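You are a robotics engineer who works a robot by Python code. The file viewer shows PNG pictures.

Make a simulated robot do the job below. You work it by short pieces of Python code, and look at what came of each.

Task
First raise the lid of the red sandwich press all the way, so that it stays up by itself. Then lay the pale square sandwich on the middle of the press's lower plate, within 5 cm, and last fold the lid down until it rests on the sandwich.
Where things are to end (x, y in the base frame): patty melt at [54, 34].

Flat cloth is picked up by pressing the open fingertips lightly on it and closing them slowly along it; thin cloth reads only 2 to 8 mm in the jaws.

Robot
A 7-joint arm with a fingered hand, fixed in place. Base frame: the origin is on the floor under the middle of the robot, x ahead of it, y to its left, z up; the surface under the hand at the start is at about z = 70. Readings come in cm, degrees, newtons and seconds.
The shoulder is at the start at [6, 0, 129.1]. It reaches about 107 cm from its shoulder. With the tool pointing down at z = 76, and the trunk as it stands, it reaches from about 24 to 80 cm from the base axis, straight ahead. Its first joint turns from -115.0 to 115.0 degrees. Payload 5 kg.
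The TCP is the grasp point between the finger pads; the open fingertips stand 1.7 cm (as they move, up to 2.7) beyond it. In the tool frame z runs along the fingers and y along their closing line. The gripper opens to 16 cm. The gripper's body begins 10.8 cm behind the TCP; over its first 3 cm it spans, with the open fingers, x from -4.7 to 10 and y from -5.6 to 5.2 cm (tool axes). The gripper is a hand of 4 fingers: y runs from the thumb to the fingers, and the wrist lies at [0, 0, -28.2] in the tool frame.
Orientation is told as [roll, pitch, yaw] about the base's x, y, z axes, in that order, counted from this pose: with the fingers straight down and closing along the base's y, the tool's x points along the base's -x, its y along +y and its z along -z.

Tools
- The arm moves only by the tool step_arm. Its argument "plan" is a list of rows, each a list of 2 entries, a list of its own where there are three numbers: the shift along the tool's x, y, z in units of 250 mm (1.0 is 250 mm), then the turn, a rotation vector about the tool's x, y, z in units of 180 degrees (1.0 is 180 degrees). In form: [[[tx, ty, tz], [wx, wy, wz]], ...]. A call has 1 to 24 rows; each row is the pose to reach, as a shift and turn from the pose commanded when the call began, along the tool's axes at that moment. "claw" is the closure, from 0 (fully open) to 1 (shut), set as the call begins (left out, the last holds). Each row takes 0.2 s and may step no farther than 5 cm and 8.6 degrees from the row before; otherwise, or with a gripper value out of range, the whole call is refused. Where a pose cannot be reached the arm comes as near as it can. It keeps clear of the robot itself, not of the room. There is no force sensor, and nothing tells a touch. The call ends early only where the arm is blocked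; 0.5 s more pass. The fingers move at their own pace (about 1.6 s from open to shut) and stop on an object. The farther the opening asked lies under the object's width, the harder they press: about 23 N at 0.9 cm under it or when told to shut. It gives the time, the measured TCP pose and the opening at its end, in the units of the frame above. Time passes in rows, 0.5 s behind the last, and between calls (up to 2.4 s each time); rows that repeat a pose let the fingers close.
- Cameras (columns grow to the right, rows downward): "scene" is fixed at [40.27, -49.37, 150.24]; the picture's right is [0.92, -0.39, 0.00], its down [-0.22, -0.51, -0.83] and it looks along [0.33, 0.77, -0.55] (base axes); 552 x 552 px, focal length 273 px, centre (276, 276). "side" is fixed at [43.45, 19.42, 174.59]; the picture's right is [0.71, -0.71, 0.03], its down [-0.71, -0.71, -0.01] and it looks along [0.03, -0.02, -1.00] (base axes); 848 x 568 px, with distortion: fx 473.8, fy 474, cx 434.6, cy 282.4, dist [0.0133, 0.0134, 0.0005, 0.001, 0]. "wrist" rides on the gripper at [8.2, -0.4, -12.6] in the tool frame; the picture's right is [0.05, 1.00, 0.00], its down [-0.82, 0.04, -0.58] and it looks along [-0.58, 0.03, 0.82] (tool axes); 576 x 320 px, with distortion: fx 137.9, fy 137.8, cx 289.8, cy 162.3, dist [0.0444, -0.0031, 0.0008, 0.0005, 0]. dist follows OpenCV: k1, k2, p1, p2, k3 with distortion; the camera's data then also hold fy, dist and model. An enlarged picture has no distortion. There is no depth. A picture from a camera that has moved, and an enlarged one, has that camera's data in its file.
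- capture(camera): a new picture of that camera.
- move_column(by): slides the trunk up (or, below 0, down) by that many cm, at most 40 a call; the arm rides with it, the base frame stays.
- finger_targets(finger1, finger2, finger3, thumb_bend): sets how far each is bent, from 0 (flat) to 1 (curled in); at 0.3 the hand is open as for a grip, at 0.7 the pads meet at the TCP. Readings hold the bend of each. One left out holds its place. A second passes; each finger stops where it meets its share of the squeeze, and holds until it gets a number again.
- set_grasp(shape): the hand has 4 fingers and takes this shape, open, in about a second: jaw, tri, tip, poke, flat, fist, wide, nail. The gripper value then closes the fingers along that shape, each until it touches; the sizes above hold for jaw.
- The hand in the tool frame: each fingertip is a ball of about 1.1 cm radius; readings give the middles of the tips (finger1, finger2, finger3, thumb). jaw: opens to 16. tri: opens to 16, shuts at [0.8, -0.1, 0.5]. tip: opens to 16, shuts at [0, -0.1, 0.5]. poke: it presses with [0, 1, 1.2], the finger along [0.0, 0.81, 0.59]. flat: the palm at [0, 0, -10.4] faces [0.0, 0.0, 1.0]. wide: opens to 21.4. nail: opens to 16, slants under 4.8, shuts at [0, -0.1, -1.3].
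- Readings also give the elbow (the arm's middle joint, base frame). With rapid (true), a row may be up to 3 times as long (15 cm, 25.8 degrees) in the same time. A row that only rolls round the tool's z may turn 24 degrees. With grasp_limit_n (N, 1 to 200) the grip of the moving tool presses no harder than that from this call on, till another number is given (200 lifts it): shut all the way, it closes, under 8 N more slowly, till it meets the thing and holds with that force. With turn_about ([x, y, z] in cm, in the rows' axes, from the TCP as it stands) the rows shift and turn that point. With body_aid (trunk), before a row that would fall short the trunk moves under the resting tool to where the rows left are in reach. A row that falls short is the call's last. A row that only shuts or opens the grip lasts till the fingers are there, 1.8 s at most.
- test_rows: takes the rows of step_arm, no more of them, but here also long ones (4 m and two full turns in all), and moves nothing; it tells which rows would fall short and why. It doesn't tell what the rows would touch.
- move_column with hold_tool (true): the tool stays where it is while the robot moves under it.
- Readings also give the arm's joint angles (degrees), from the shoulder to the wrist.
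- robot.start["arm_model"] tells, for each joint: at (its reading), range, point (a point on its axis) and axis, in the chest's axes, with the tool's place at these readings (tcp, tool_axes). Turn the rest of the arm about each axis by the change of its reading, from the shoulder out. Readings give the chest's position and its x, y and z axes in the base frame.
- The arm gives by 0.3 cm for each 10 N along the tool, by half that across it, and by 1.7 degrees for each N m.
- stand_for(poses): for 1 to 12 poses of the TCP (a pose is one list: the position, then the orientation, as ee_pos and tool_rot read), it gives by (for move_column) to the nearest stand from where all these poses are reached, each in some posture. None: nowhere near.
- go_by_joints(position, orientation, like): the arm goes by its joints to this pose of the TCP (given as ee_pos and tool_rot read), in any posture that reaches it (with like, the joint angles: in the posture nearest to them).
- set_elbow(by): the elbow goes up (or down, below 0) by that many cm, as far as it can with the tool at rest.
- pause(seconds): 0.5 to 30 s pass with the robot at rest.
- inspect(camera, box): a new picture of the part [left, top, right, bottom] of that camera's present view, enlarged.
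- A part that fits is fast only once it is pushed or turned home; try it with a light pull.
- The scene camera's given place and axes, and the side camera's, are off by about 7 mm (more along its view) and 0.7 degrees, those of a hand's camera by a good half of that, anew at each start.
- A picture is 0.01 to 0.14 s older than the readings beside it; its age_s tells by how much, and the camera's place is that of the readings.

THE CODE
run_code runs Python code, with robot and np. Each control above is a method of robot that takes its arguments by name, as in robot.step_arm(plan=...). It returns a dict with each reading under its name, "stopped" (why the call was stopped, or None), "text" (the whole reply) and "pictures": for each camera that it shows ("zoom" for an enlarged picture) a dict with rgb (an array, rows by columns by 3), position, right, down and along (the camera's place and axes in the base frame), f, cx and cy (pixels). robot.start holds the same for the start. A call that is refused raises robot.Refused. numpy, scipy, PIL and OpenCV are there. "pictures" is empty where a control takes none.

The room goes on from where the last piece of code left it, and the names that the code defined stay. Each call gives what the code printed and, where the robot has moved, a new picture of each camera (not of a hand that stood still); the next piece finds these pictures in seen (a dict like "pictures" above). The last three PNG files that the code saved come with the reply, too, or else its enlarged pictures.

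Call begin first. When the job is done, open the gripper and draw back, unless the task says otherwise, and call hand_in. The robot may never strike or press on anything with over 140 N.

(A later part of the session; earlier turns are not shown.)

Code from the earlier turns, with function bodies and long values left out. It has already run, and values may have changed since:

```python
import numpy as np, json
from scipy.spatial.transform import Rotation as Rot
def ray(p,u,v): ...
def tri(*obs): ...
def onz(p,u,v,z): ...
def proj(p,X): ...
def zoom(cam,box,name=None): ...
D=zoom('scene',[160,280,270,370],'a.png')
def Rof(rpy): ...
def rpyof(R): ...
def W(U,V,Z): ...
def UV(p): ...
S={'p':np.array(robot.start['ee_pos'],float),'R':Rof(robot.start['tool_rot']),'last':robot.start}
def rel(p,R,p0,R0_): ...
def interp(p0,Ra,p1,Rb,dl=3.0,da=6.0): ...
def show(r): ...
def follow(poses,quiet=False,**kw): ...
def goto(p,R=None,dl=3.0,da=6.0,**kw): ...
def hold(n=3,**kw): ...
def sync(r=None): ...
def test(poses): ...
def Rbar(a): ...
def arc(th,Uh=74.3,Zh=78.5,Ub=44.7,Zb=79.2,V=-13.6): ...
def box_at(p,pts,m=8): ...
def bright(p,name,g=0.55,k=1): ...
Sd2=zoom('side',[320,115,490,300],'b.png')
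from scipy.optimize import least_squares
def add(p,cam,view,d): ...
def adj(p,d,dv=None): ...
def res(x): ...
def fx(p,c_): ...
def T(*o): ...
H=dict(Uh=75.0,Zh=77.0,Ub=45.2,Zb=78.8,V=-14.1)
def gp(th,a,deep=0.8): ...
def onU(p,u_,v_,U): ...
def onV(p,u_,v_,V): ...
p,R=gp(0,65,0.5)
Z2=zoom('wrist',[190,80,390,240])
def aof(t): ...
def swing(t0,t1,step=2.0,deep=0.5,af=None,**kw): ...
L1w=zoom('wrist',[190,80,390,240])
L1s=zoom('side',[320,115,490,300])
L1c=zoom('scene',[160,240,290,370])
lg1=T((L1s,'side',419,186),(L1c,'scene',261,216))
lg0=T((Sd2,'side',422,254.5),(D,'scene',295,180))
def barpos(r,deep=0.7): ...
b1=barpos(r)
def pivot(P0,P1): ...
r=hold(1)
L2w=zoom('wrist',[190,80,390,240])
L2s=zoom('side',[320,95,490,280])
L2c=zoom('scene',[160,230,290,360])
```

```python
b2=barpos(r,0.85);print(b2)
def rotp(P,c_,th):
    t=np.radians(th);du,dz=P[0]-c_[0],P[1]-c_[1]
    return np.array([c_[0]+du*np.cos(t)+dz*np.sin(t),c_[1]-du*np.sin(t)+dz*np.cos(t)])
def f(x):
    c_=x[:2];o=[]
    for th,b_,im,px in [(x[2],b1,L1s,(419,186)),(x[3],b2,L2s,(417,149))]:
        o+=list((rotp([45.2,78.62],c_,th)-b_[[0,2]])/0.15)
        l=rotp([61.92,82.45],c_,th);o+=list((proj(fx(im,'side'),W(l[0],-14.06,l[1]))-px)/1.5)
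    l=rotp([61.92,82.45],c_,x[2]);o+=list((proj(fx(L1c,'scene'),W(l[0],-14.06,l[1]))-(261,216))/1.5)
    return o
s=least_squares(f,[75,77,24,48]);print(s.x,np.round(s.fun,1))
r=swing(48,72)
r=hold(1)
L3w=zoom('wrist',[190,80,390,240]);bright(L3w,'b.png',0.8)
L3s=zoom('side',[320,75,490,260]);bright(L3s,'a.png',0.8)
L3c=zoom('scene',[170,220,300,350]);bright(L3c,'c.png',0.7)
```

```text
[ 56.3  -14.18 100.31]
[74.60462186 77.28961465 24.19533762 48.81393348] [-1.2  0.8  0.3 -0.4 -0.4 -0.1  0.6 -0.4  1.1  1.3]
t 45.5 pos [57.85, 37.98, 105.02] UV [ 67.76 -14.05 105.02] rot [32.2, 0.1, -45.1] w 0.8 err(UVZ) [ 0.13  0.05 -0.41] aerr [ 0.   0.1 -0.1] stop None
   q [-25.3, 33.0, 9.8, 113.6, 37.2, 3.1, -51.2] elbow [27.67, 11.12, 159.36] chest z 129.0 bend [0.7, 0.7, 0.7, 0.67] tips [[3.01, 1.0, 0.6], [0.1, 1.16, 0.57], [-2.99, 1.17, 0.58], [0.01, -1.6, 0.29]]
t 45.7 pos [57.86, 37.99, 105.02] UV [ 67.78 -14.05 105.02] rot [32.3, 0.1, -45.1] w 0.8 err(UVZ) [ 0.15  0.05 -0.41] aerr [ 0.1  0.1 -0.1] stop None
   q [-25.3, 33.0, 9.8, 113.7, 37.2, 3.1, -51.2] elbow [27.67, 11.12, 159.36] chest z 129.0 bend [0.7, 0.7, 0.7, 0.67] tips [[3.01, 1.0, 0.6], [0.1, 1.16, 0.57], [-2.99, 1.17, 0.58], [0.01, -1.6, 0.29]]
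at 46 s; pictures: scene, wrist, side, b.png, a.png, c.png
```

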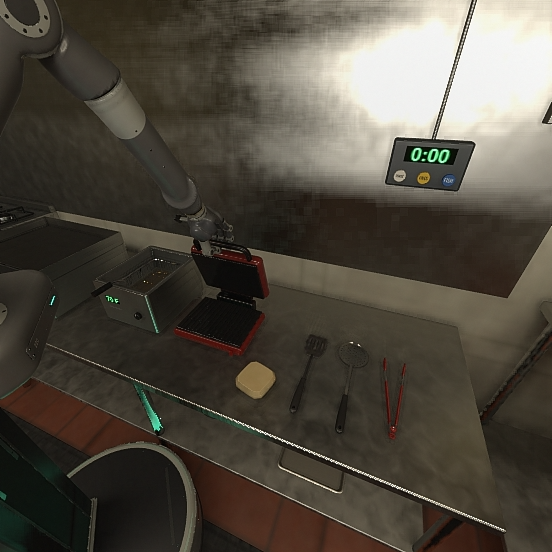

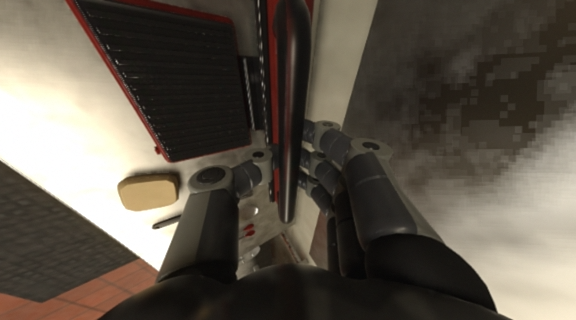

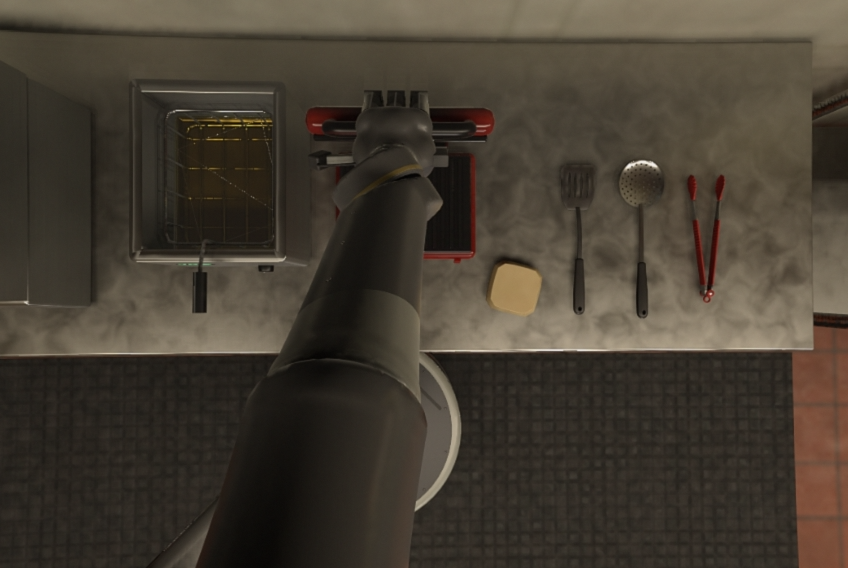

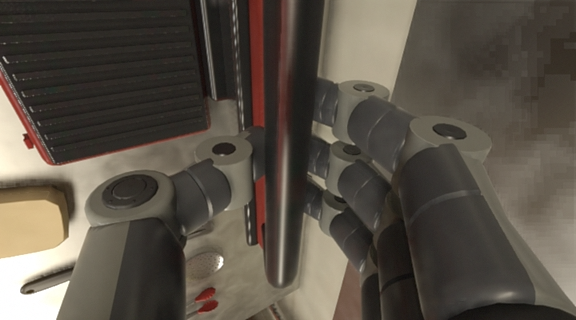

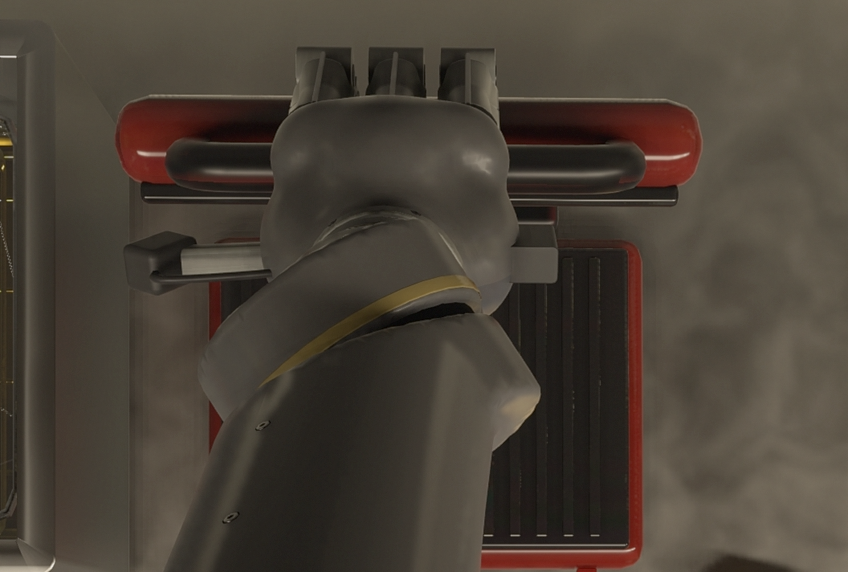

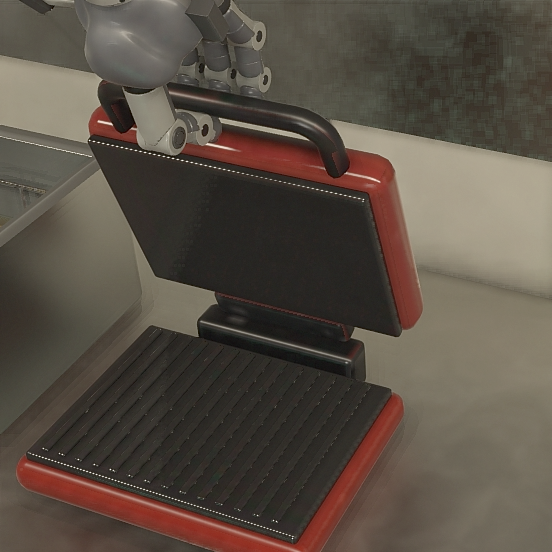

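```python
H.update(Uh=74.8,Zh=77.2)
print(UV(gp(72.5,aof(72),0.6)[0]),UV(S['p']))
r=swing(72,92,deep=0.6)
r=hold(1)
def look(tag=None):
    a_=zoom('wrist',[190,80,390,240]);bright(a_,'b.png',0.8)
    c_=zoom('scene',[165,215,310,360]);bright(c_,'c.png',0.7)
    s_=zoom('side',[300,20,520,280]);bright(s_,'a.png',0.8)
    return a_,c_,s_
L4w,L4c,L4s=look()
```

```text
[ 67.6  -14.1  105.36] [ 67.63 -14.1  105.43]
t 48.1 pos [64.85, 45.0, 106.05] UV [ 77.68 -14.04 106.05] rot [23.0, 0.0, -44.8] w 0.73 err(UVZ) [ 0.16  0.06 -0.13] aerr [-0.1  0.1  0.2] stop None
   q [-48.3, 46.1, -18.4, 84.7, 22.9, 36.1, -41.4] elbow [27.23, 22.02, 153.25] chest z 129.11 bend [0.71, 0.7, 0.7, 0.67] tips [[2.97, 1.04, 0.45], [-0.03, 1.07, 0.53], [-3.03, 1.03, 0.48], [0.04, -1.43, 0.18]]
t 48.4 pos [64.87, 45.01, 106.04] UV [ 77.7  -14.04 106.04] rot [23.1, 0.0, -44.9] w 0.73 err(UVZ) [ 0.18  0.06 -0.14] aerr [-0.1  0.1  0.1] stop None
   q [-48.3, 46.1, -18.4, 84.7, 23.0, 35.8, -41.4] elbow [27.09, 21.65, 153.35] chest z 129.11 bend [0.71, 0.7, 0.7, 0.67] tips [[2.97, 1.04, 0.45], [-0.03, 1.07, 0.53], [-3.03, 1.03, 0.48], [0.04, -1.43, 0.18]]
at 48 s; pictures: scene, wrist, side, b.png, c.png, a.png
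```

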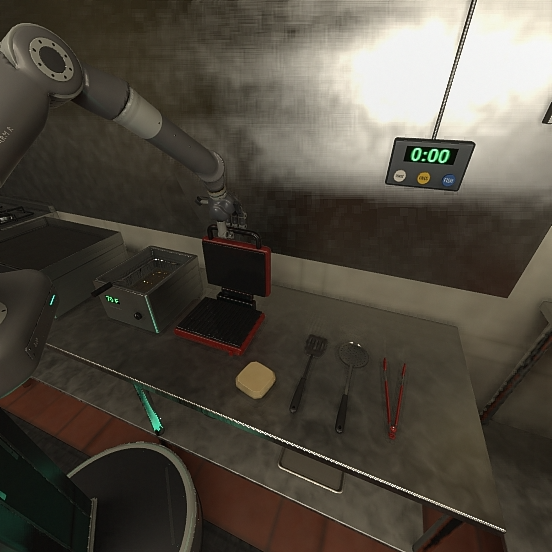

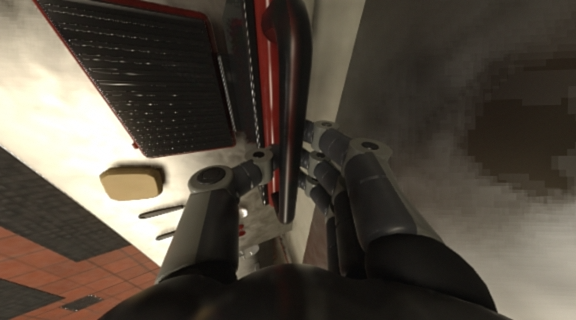

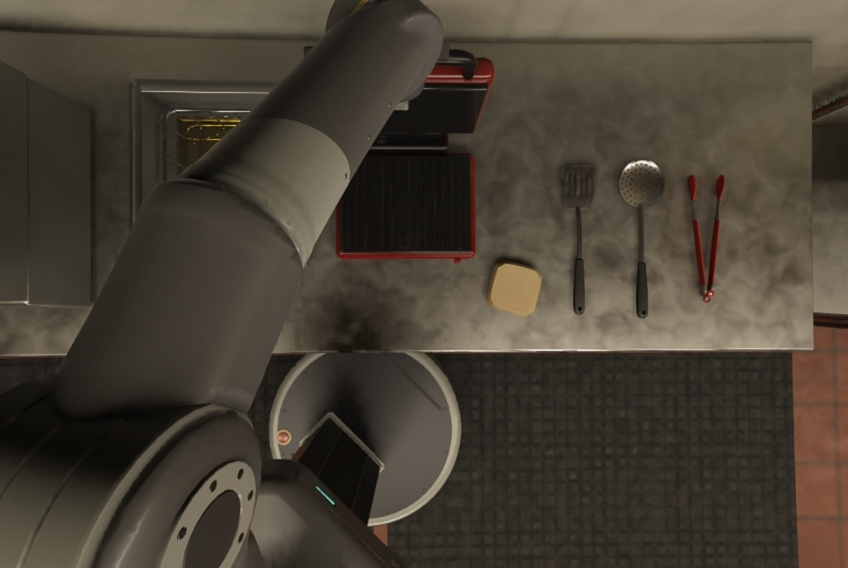

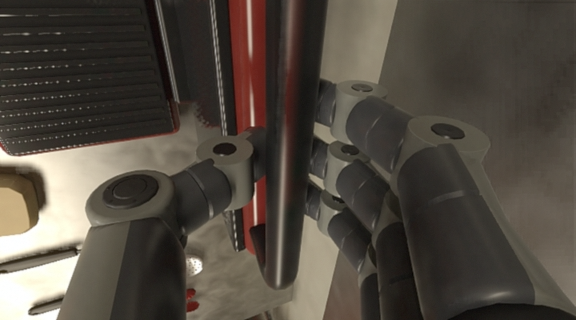

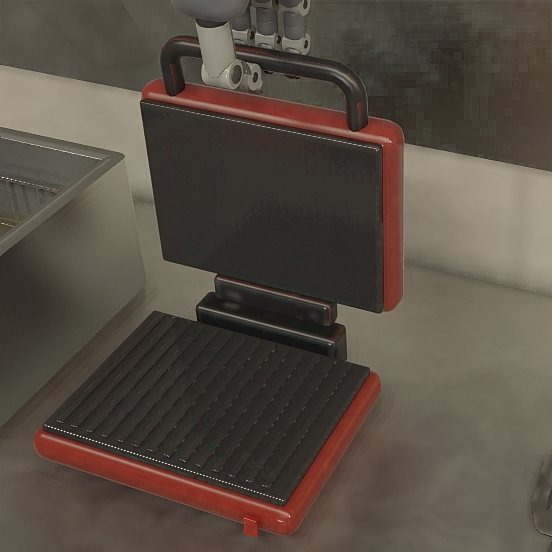

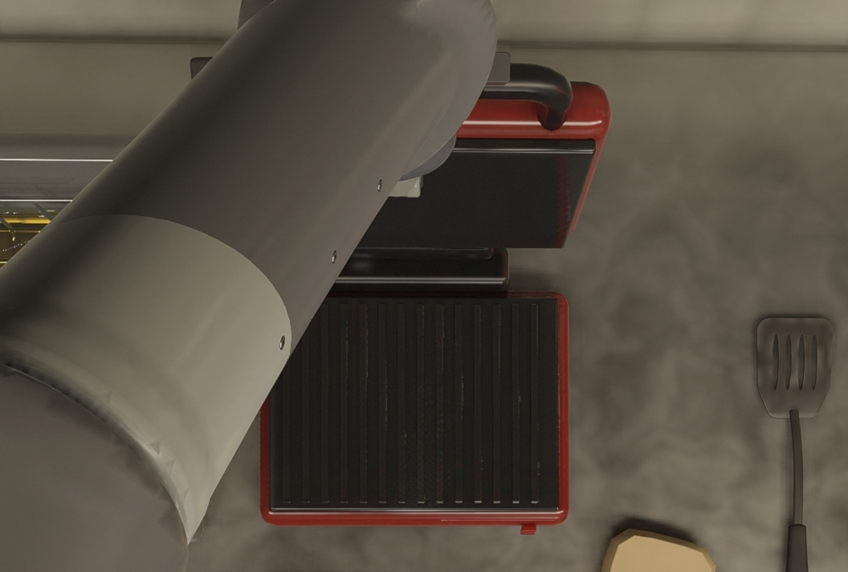

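```python
print('counter back corner',T((seen['side'],'side',811,42),(seen['scene'],'scene',457,326)))
print('plate corners',T((L4s,'side',558,510),(L4c,'scene',286,501)),T((L4s,'side',557,298),(L4c,'scene',369,368)),T((L4s,'side',270,509),(L4c,'scene',43,425)))
print('upper plate corners',T((L4s,'side',594,153),(L4c,'scene',381,146)),T((L4s,'side',563,247),(L4c,'scene',380,313)))
def step_to(t0,t1,deep=0.6,**kw):
    r=follow([gp(t,aof(t),deep) for t in np.linspace(t0,t1,3)[1:]],quiet=True,**kw)
    e=Rof(r['tool_rot']).T@(np.array(r['ee_pos'])-S['p'])
    ae=np.degrees(Rot.from_matrix(S['R'].T@Rof(r['tool_rot'])).as_rotvec())
    print(t1,'err tool',e.round(2),'aerr',ae.round(1),'w',r['width'],'f2',r['fingertips'][1],'th',r['fingertips'][3],r['stopped'])
    return r,e
th=92
while th<102:
    r,e=step_to(th,th+2);th+=2
    if e[1]<-0.35 or r['fingertips'][3][1]<-1.9 or r['stopped']: break
L5w,L5c,L5s=look()
```

```text
counter back corner (array([  99.27, -104.09,   70.56]), [0.32, 0.32])
plate corners (array([ 51.95, -27.87,  75.61]), [0.14, 0.14]) (array([ 72.01, -27.63,  75.79]), [0.01, 0.01]) (array([51.82, -0.57, 75.71]), [0.03, 0.03])
upper plate corners (array([ 75.34, -27.72, 101.37]), [0.27, 0.27]) (array([ 75.17, -27.63,  81.04]), [0.03, 0.03])
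94 err tool [ 0.   -0.03  0.21] aerr [ 0.1 -0.1 -0.3] w 0.71 f2 [-0.03, 1.07, 0.53] th [0.01, -1.51, 0.33] None
96 err tool [-0.05 -0.04  0.1 ] aerr [-0.   0.  -0.1] w 0.71 f2 [-0.03, 1.07, 0.53] th [-0.02, -1.51, 0.25] None
98 err tool [0.09 0.08 0.05] aerr [-0. -0.  0.] w 0.51 f2 [-0.02, 0.99, 0.65] th [-0.01, -1.46, 0.27] None
100 err tool [-0.01  0.03  0.19] aerr [-0.2 -0.1  0.1] w 0.48 f2 [-0.02, 0.99, 0.65] th [-0.01, -1.46, 0.27] None
102 err tool [ 0.03 -0.01  0.06] aerr [ 0.2 -0.1  0.1] w 0.42 f2 [0.05, 0.85, 0.48] th [-0.01, -1.46, 0.27] None
at 53 s; pictures: scene, wrist, side, b.png, c.png, a.png
```

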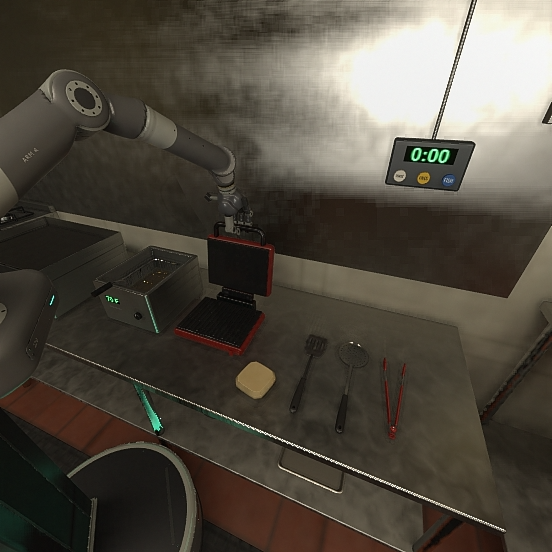

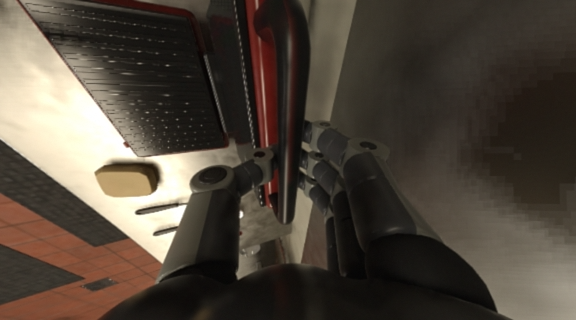

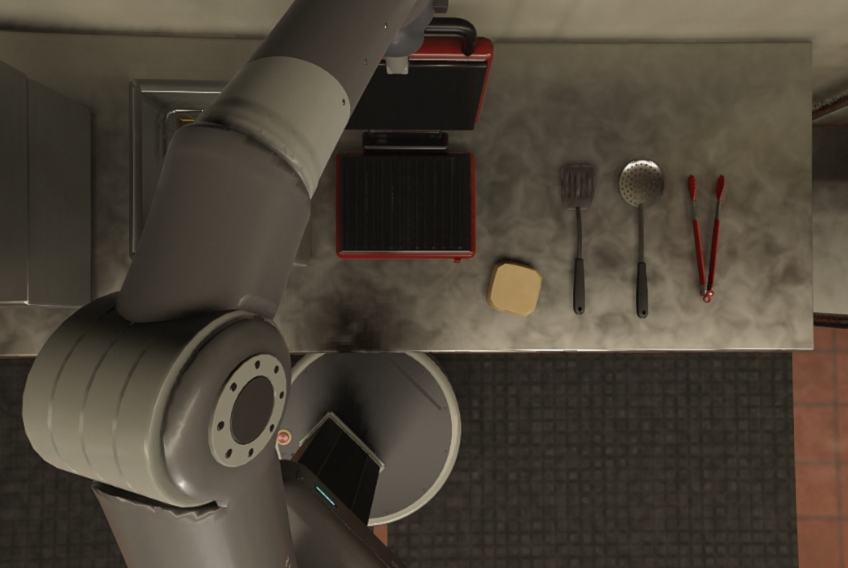

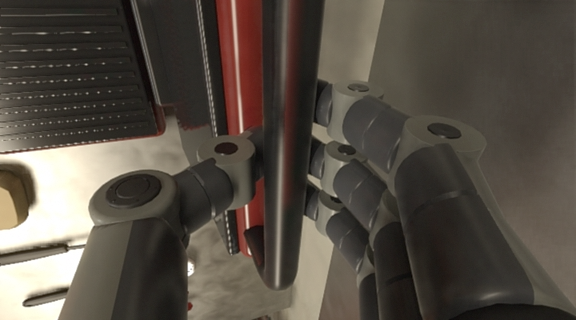

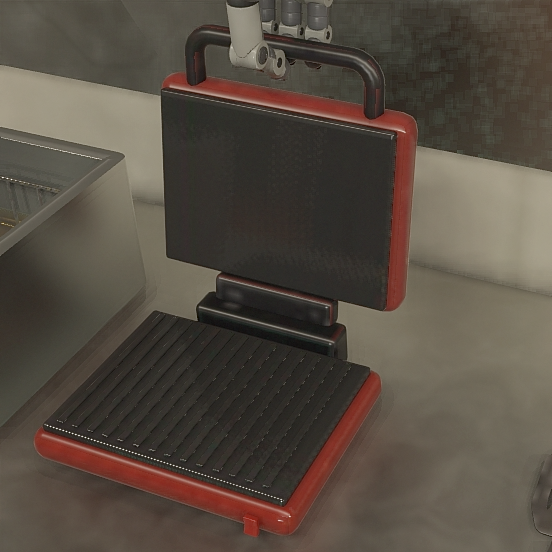

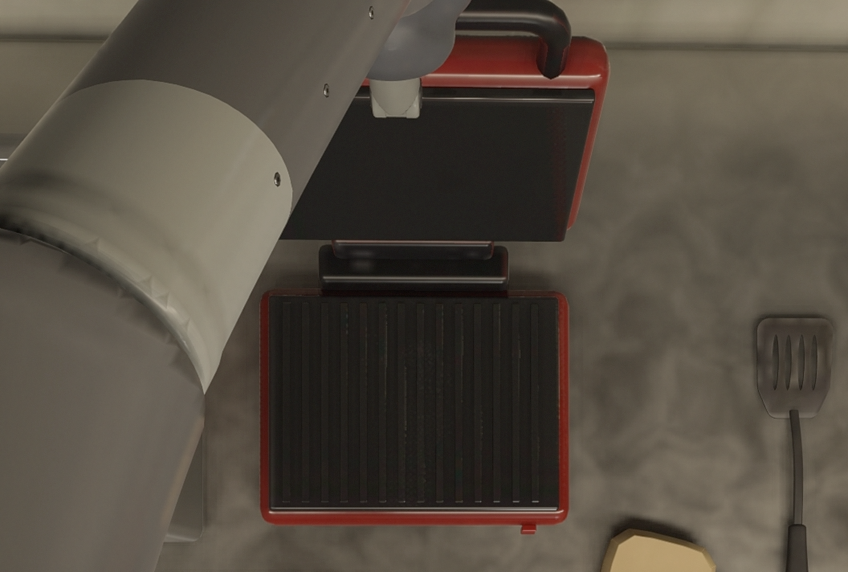

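```python
while th<110:
    r,e=step_to(th,th+1.5,deep=0.4);th+=1.5
    if e[1]<-0.25 or r['fingertips'][3][1]<-1.8 or r['stopped']: break
L6w,L6c,L6s=look()
```

```text
103.5 err tool [ 0.06 -0.12  0.13] aerr [ 0.2 -0.3  0.1] w 0.44 f2 [0.05, 0.85, 0.48] th [-0.01, -1.46, 0.27] None
105.0 err tool [ 0.08 -0.13  0.08] aerr [-0.  -0.3  0.1] w 0.43 f2 [0.05, 0.85, 0.48] th [-0.01, -1.46, 0.27] None
106.5 err tool [ 0.01 -0.22 -0.01] aerr [-0.  -0.3  0. ] w 0.43 f2 [0.05, 0.85, 0.48] th [-0.01, -1.46, 0.27] None
108.0 err tool [-0.01 -0.12 -0.04] aerr [ 0.1 -0.2  0. ] w 0.35 f2 [0.05, 0.85, 0.48] th [-0.01, -1.46, 0.27] None
109.5 err tool [ 0.01 -0.08 -0.08] aerr [ 0.1 -0.3  0.1] w 0.35 f2 [0.05, 0.85, 0.48] th [-0.01, -1.46, 0.27] None
111.0 err tool [ 0.08 -0.07 -0.1 ] aerr [ 0.2 -0.   0.2] w 0.33 f2 [0.05, 0.85, 0.48] th [-0.05, -1.4, 0.3] None
at 58 s; pictures: scene, wrist, side, b.png, c.png, a.png
```

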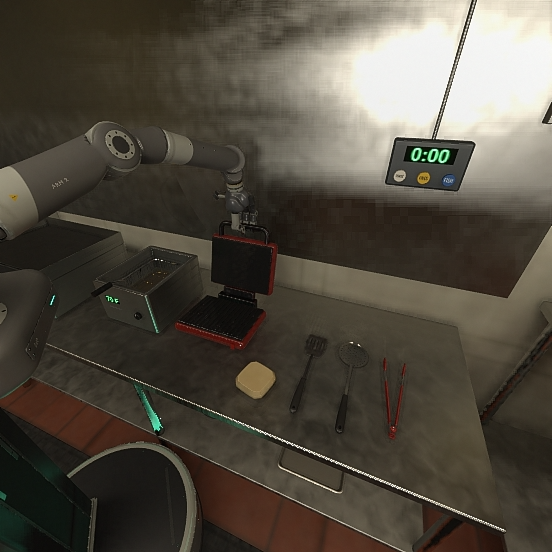

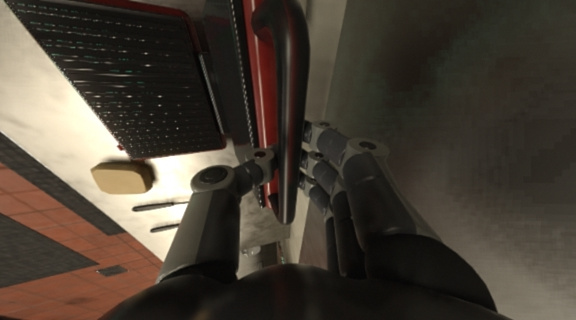

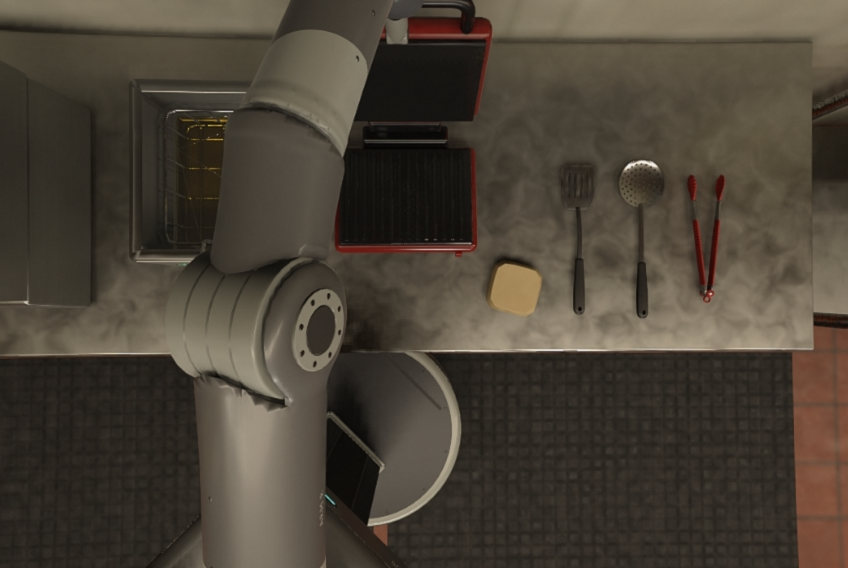

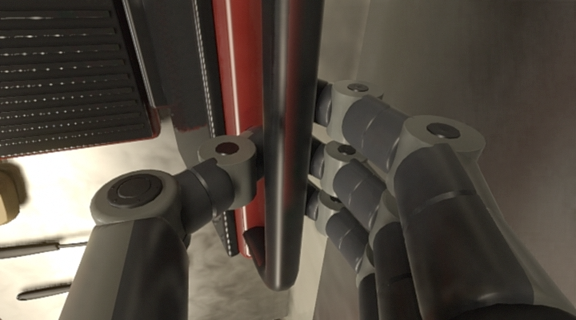

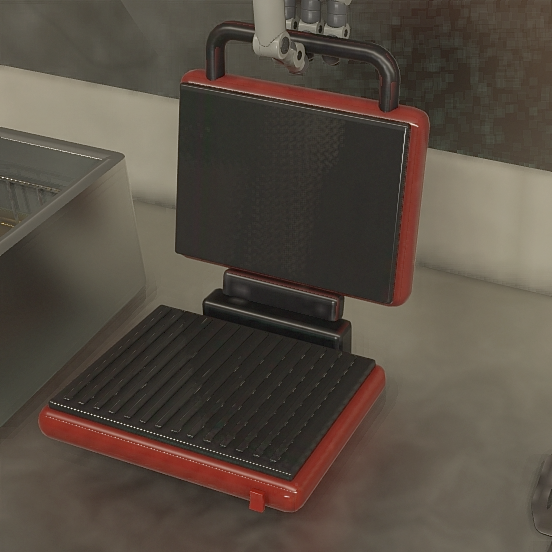

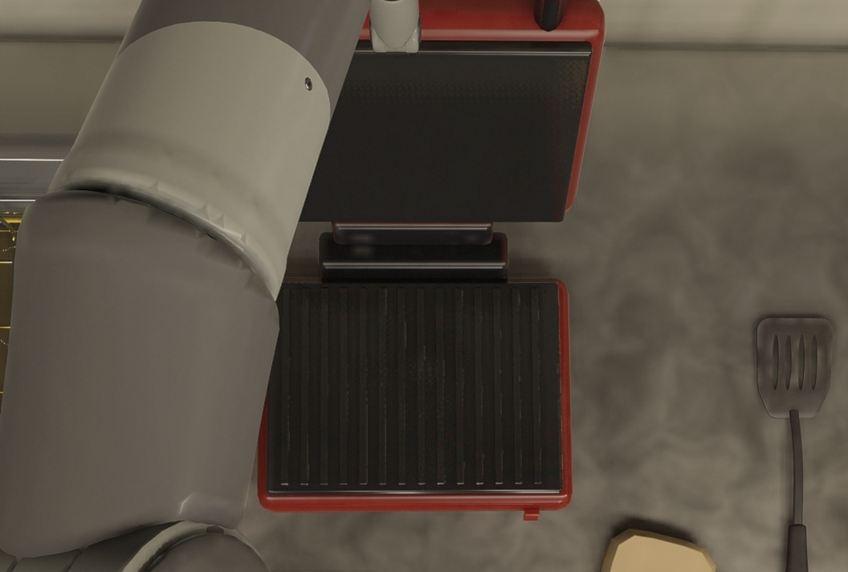

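```python
a1=T((L6s,'side',560,492),(L6c,'scene',290,477));a2=T((L6s,'side',557,283),(L6c,'scene',374,360));print(a1,a2)
u1=T((L6s,'side',590,57),(L6c,'scene',408,126));u2=T((L6s,'side',563,221),(L6c,'scene',389,304));print(u1,u2)
tb=np.degrees(np.arctan2(a1[0][2]-a2[0][2],a2[0][0]-a1[0][0]));tl=90+np.degrees(np.arctan2(u1[0][0]-u2[0][0],u1[0][2]-u2[0][2]))
print('base tilt',tb,'lid',tl)
u1=T((L5s,'side',592,104),(L5c,'scene',395,133));u2=T((L5s,'side',564,241),(L5c,'scene',386,310));print(u1,u2, 90+np.degrees(np.arctan2(u1[0][0]-u2[0][0],u1[0][2]-u2[0][2])))
r=swing(111,106.5,step=0.5,deep=0.4)
L7w,L7c,L7s=look()
```

```text
(array([ 53.43, -27.78,  77.37]), [0.02, 0.02]) (array([ 73.43, -27.62,  75.8 ]), [0.01, 0.01])
(array([ 82.85, -27.58,  99.91]), [0.21, 0.21]) (array([ 77.68, -27.65,  80.5 ]), [0.01, 0.01])
base tilt 4.4885140118049405 lid 104.91488053954279
(array([ 79.01, -27.65, 100.96]), [0.29, 0.29]) (array([ 75.86, -27.86,  80.94]), [0.2, 0.2]) 98.94176159031167
t 59.9 pos [69.9, 49.95, 104.78] UV [ 84.75 -14.11 104.78] rot [16.6, -0.3, -45.0] w 0.34 err(UVZ) [ 0.04 -0.01 -0.01] aerr [-0.2 -0.2  0. ] stop None
   q [-47.5, 62.2, -22.5, 54.4, 11.8, 59.4, -36.5] elbow [31.41, 25.54, 143.97] chest z 129.15 bend [0.71, 0.71, 0.71, 0.68] tips [[2.96, 0.87, 0.56], [0.05, 0.85, 0.48], [-3.07, 0.81, 0.5], [-0.05, -1.4, 0.3]]
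at 60 s; pictures: scene, wrist, side, b.png, c.png, a.png
```

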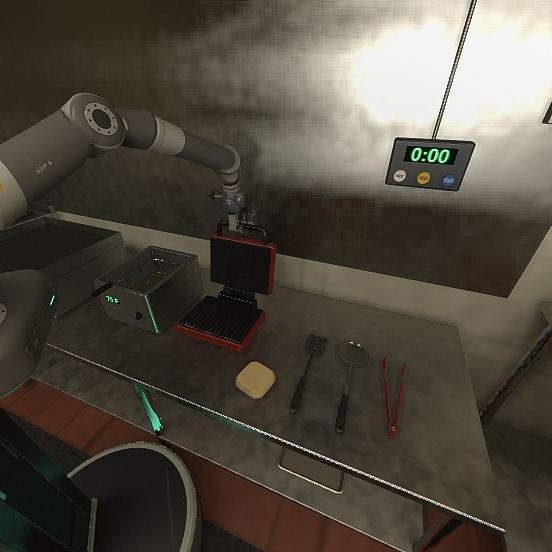

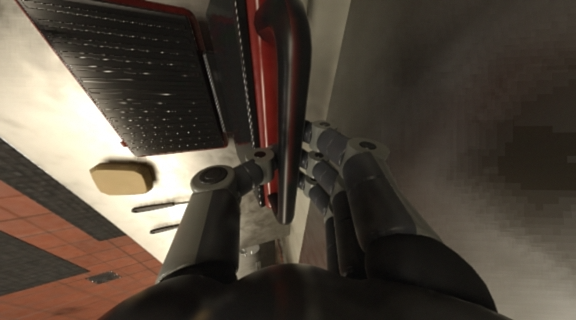

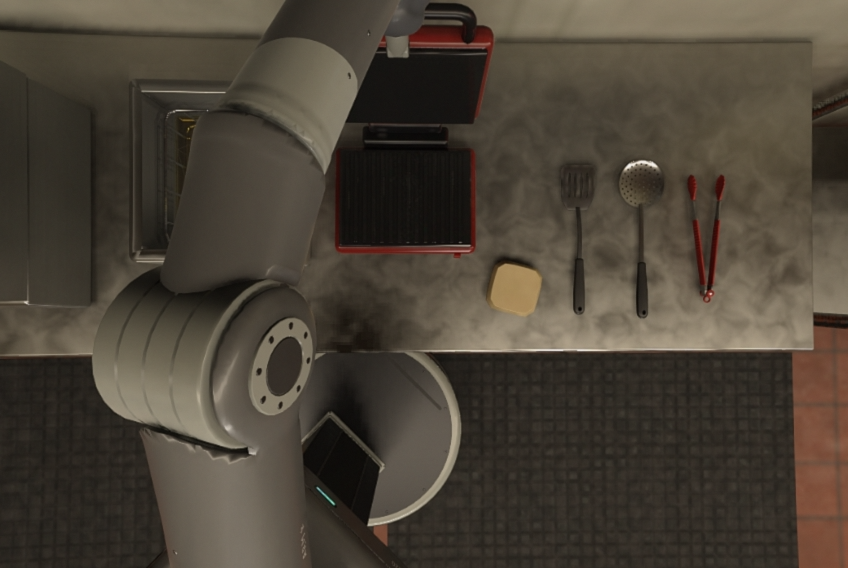

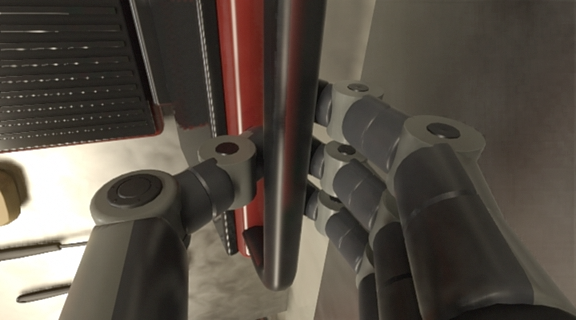

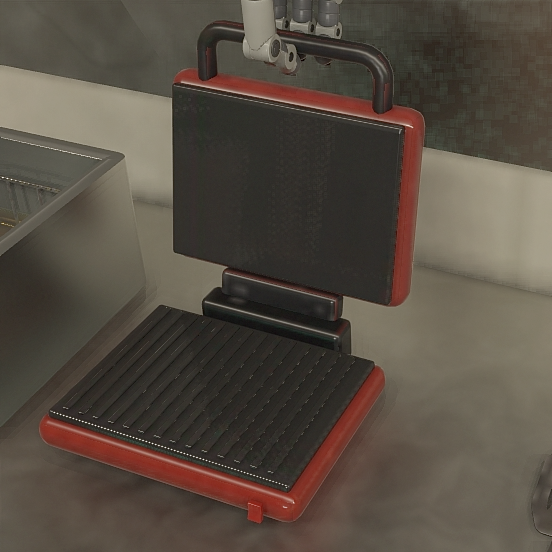

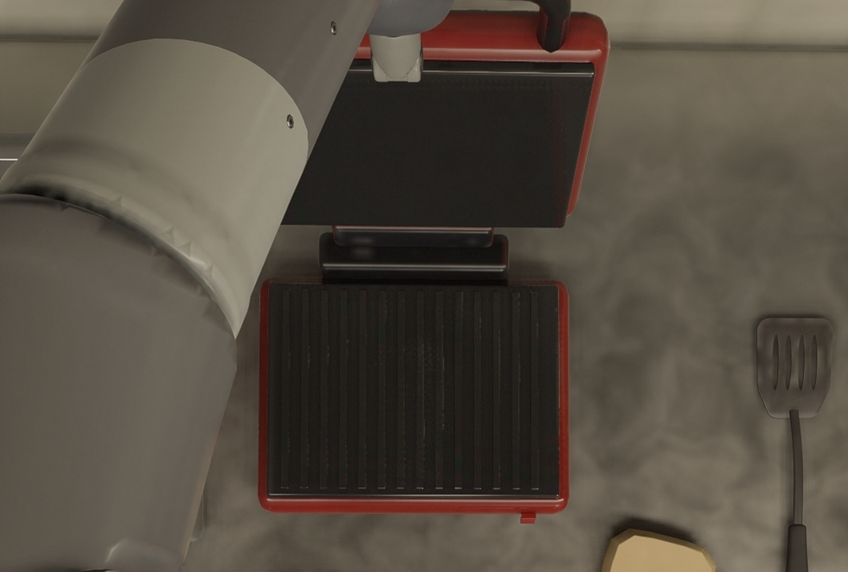

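```python
def meas(Ls,Lc,fs,fc,bs,bc,ts,tc,ls,lc):
    a1=T((Ls,'side',*fs),(Lc,'scene',*fc));a2=T((Ls,'side',*bs),(Lc,'scene',*bc));print('plate',a1,a2)
    u1=T((Ls,'side',*ts),(Lc,'scene',*tc));u2=T((Ls,'side',*ls),(Lc,'scene',*lc));print('lid',u1,u2)
    tb=np.degrees(np.arctan2(a1[0][2]-a2[0][2],a2[0][0]-a1[0][0]));tl=90+np.degrees(np.arctan2(u1[0][0]-u2[0][0],u1[0][2]-u2[0][2]))
    print('base tilt',tb,'lid',tl)
meas(L7s,L7c,(558,496),(290,489),(557,286),(374,361),(592,76),(403,127),(564,227),(388,305))
r=swing(106.5,105.5,step=0.5,deep=0.4)
L8w,L8c,L8s=look()
```

```text
plate (array([ 53.2 , -27.76,  75.97]), [0.05, 0.05]) (array([ 73.17, -27.66,  75.85]), [0.06, 0.06])
lid (array([ 81.17, -27.67, 100.61]), [0.25, 0.25]) (array([ 77.06, -27.75,  80.81]), [0.04, 0.04])
base tilt 0.3442869699231175 lid 101.72668232183591
t 60.6 pos [69.48, 49.55, 104.93] UV [ 84.17 -14.09 104.93] rot [17.4, -0.2, -45.1] w 0.34 err(UVZ) [-0.06  0.01 -0.02] aerr [ 0.1 -0.4 -0.1] stop None
   q [-47.7, 60.6, -22.0, 57.4, 12.6, 57.1, -36.7] elbow [31.09, 25.25, 144.89] chest z 129.16 bend [0.71, 0.71, 0.71, 0.68] tips [[2.96, 0.87, 0.56], [0.05, 0.85, 0.48], [-3.07, 0.81, 0.5], [-0.05, -1.4, 0.3]]
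at 61 s; pictures: scene, wrist, side, b.png, c.png, a.png
```

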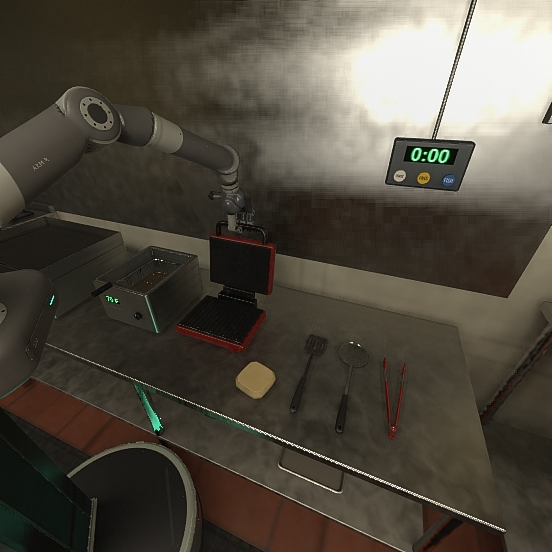

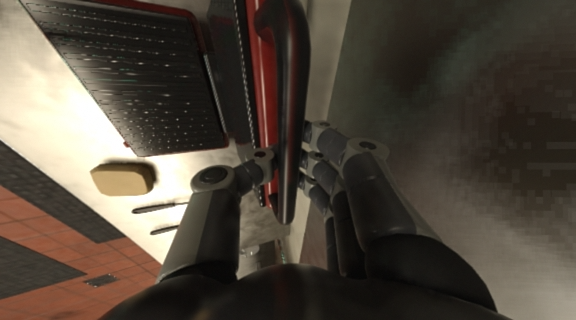

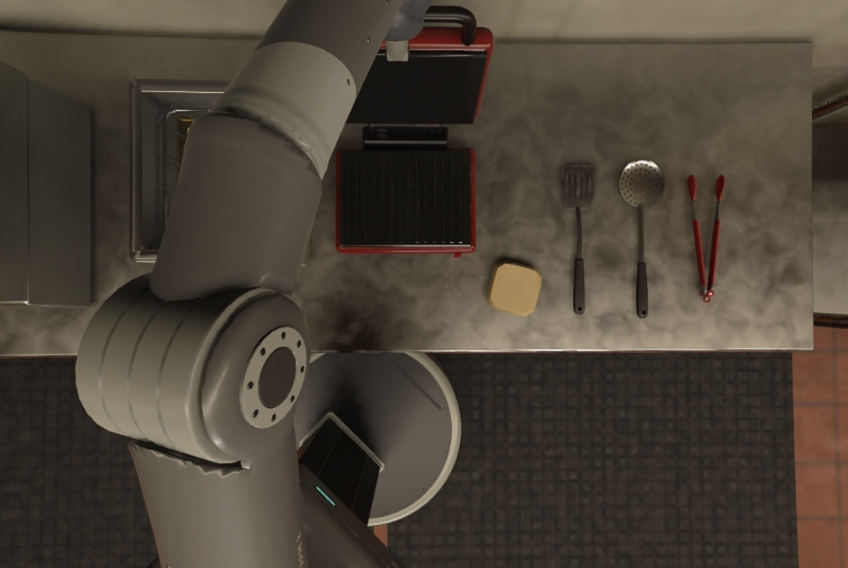

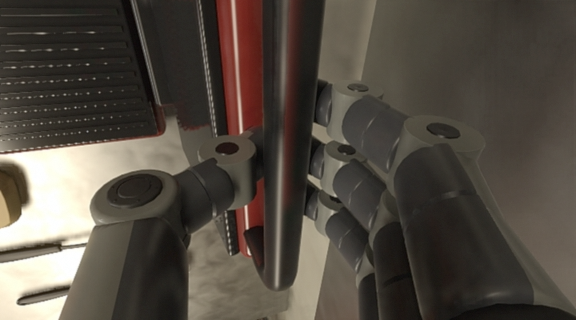

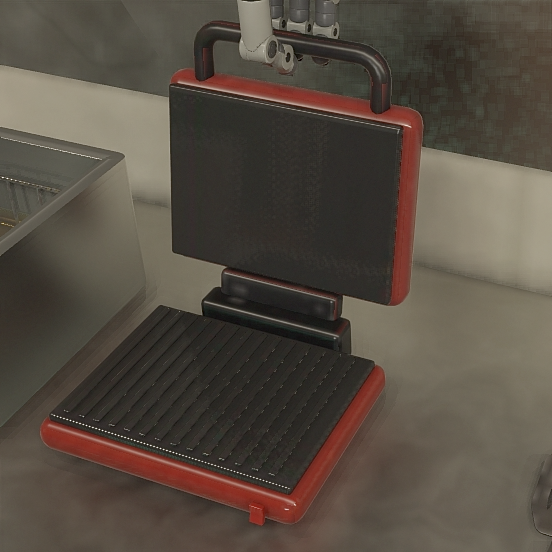

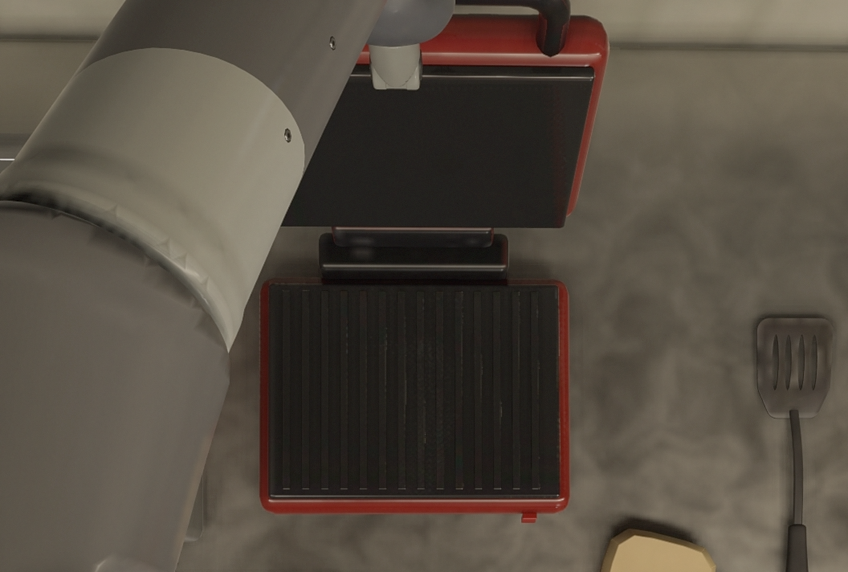

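```python
r=hold(3,claw=0.86)
r=hold(4,claw=0.72)
robot.pause(seconds=1.0)
L9w,L9c,L9s=look()
```

```text
t 62.8 pos [69.51, 49.72, 104.95] UV [ 84.31 -13.99 104.95] rot [17.3, -0.1, -44.9] w 2.3 err(UVZ) [ 0.08  0.11 -0.  ] aerr [ 0.1 -0.3  0.1] stop None
   q [-47.6, 61.0, -22.0, 56.7, 12.4, 57.7, -36.6] elbow [30.98, 25.28, 144.55] chest z 129.16 bend [0.65, 0.64, 0.64, 0.64] tips [[2.91, 2.19, 0.58], [0.06, 2.22, 0.64], [-2.98, 2.22, 0.51], [0.06, -2.37, 0.42]]
t 64.2 pos [69.52, 49.75, 104.92] UV [ 84.34 -13.98 104.92] rot [17.3, -0.1, -44.9] w 4.45 err(UVZ) [ 0.11  0.12 -0.03] aerr [ 0.1 -0.3  0.1] stop None
   q [-47.6, 61.1, -22.0, 56.6, 12.4, 57.7, -36.6] elbow [30.98, 25.28, 144.55] chest z 129.11 bend [0.59, 0.59, 0.59, 0.59] tips [[2.98, 3.26, 0.55], [0.01, 3.29, 0.58], [-2.95, 3.32, 0.69], [-0.05, -3.52, 0.44]]
at 65 s; pictures: scene, wrist, side, b.png, c.png, a.png
```

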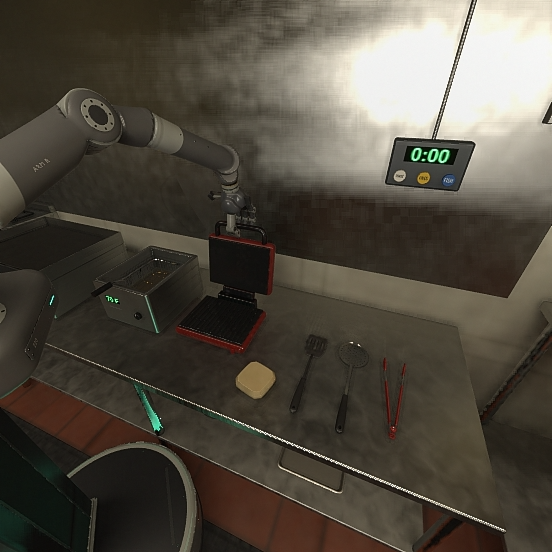

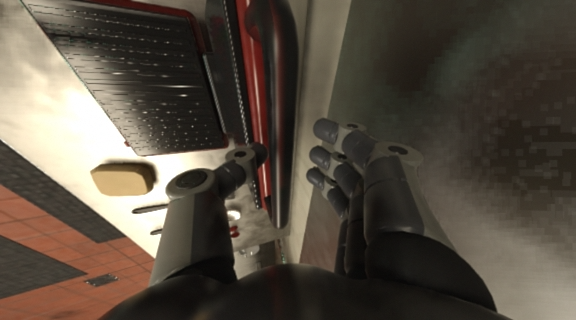

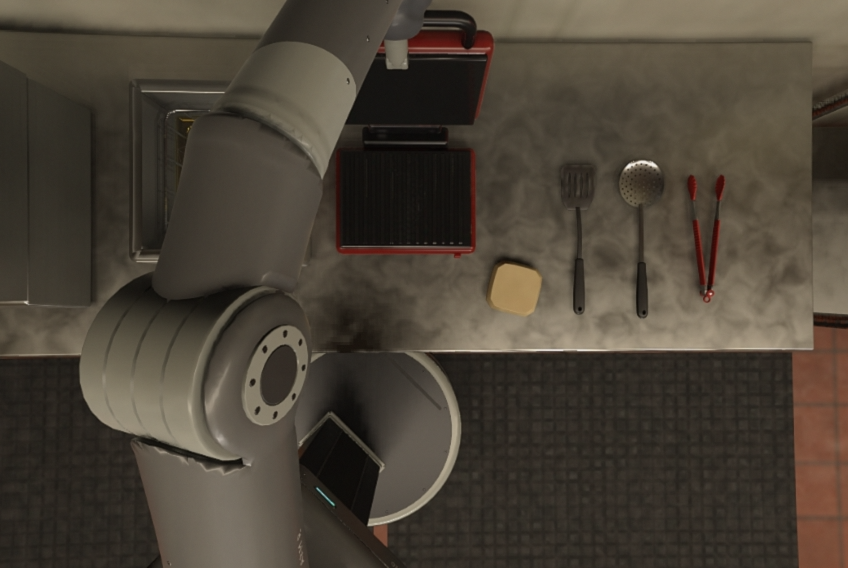

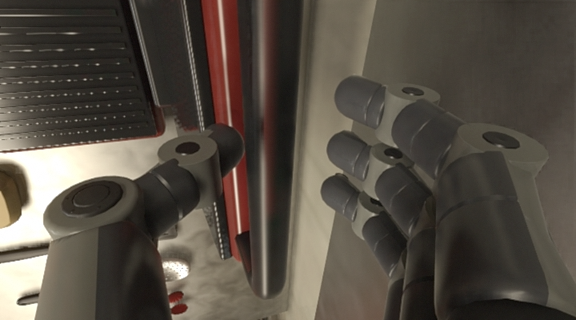

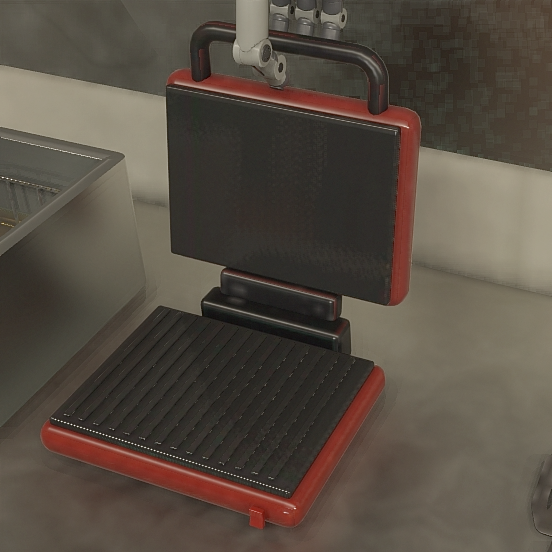

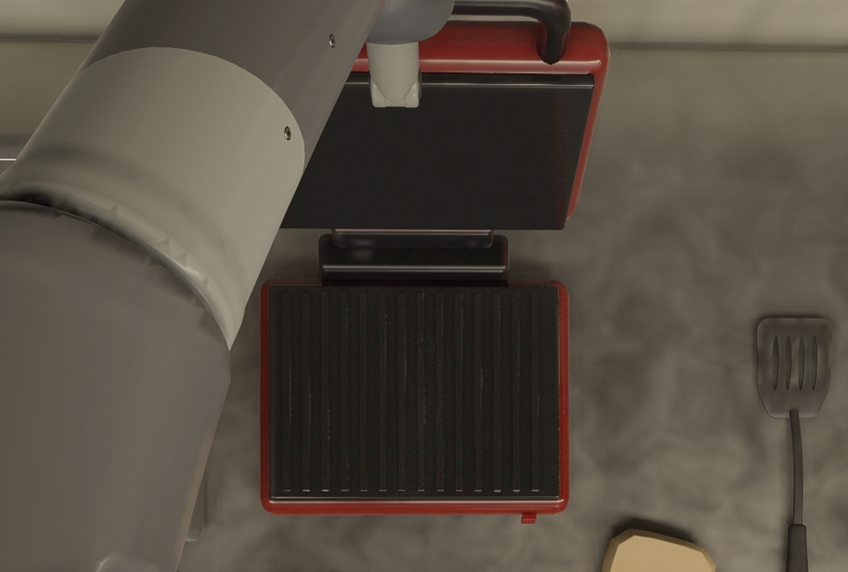

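```python
Rr=S['R'].copy();P_rel=S['p']-0.8*Rr[:,1]
r=goto(P_rel,dl=0.5)
r=goto(P_rel-7*Rr[:,2],dl=1.2)
Wb=zoom('wrist',[190,20,390,240]);bright(Wb,'b.png',0.8)
r=goto(W(66,-22,112),Rbar(8))
r=goto(W(50,-44,104),Rbar(0))
L10c=zoom('scene',[165,215,310,360]);bright(L10c,'c.png',0.7)
L10s=zoom('side',[300,0,520,280]);bright(L10s,'a.png',0.8)
```

```text
t 66.0 pos [68.92, 49.21, 104.64] UV [ 83.53 -13.94 104.64] rot [17.3, 0.0, -45.1] w 4.45 err(UVZ) [ 0.07  0.16 -0.08] aerr [ 0.2 -0.2 -0.1] stop None
   q [-47.8, 59.8, -21.7, 59.7, 13.1, 55.7, -36.8] elbow [30.87, 25.04, 145.46] chest z 129.11 bend [0.59, 0.59, 0.59, 0.59] tips [[2.98, 3.26, 0.55], [0.01, 3.29, 0.58], [-2.95, 3.32, 0.69], [-0.05, -3.52, 0.44]]
t 67.6 pos [67.58, 47.68, 111.49] UV [ 81.5  -14.07 111.49] rot [17.3, 0.0, -45.1] w 4.45 err(UVZ) [0.09 0.03 0.08] aerr [ 0.2 -0.2 -0.1] stop None
   q [-49.8, 52.1, -24.3, 64.4, 11.6, 59.9, -38.6] elbow [28.31, 23.88, 150.19] chest z 129.03 bend [0.59, 0.59, 0.59, 0.59] tips [[2.98, 3.26, 0.55], [0.01, 3.29, 0.58], [-2.95, 3.32, 0.69], [-0.05, -3.52, 0.44]]
t 69.2 pos [61.98, 31.29, 111.91] UV [ 65.95 -21.7  111.91] rot [8.1, 0.0, -44.8] w 4.46 err(UVZ) [-0.05  0.3  -0.09] aerr [ 0.1 -0.1  0.2] stop None
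   q [-46.4, 37.6, -26.0, 89.0, 8.0, 59.3, -49.2] elbow [25.54, 17.91, 157.52] chest z 129.16 bend [0.59, 0.59, 0.59, 0.59] tips [[2.98, 3.26, 0.55], [0.01, 3.29, 0.58], [-2.95, 3.32, 0.69], [-0.05, -3.52, 0.44]]
t 71.6 pos [66.56, 4.43, 103.94] UV [ 50.2  -43.93 103.94] rot [0.1, -0.2, -44.8] w 4.46 err(UVZ) [ 0.2   0.07 -0.06] aerr [-0.1 -0.2  0.2] stop None
   q [-22.2, 44.4, -25.8, 90.2, 7.3, 59.1, -73.0] elbow [33.77, 9.51, 154.21] chest z 129.15 bend [0.59, 0.59, 0.59, 0.59] tips [[2.98, 3.26, 0.55], [0.01, 3.29, 0.58], [-2.95, 3.32, 0.69], [-0.05, -3.52, 0.44]]
at 72 s; pictures: scene, wrist, side, b.png, c.png, a.png
```

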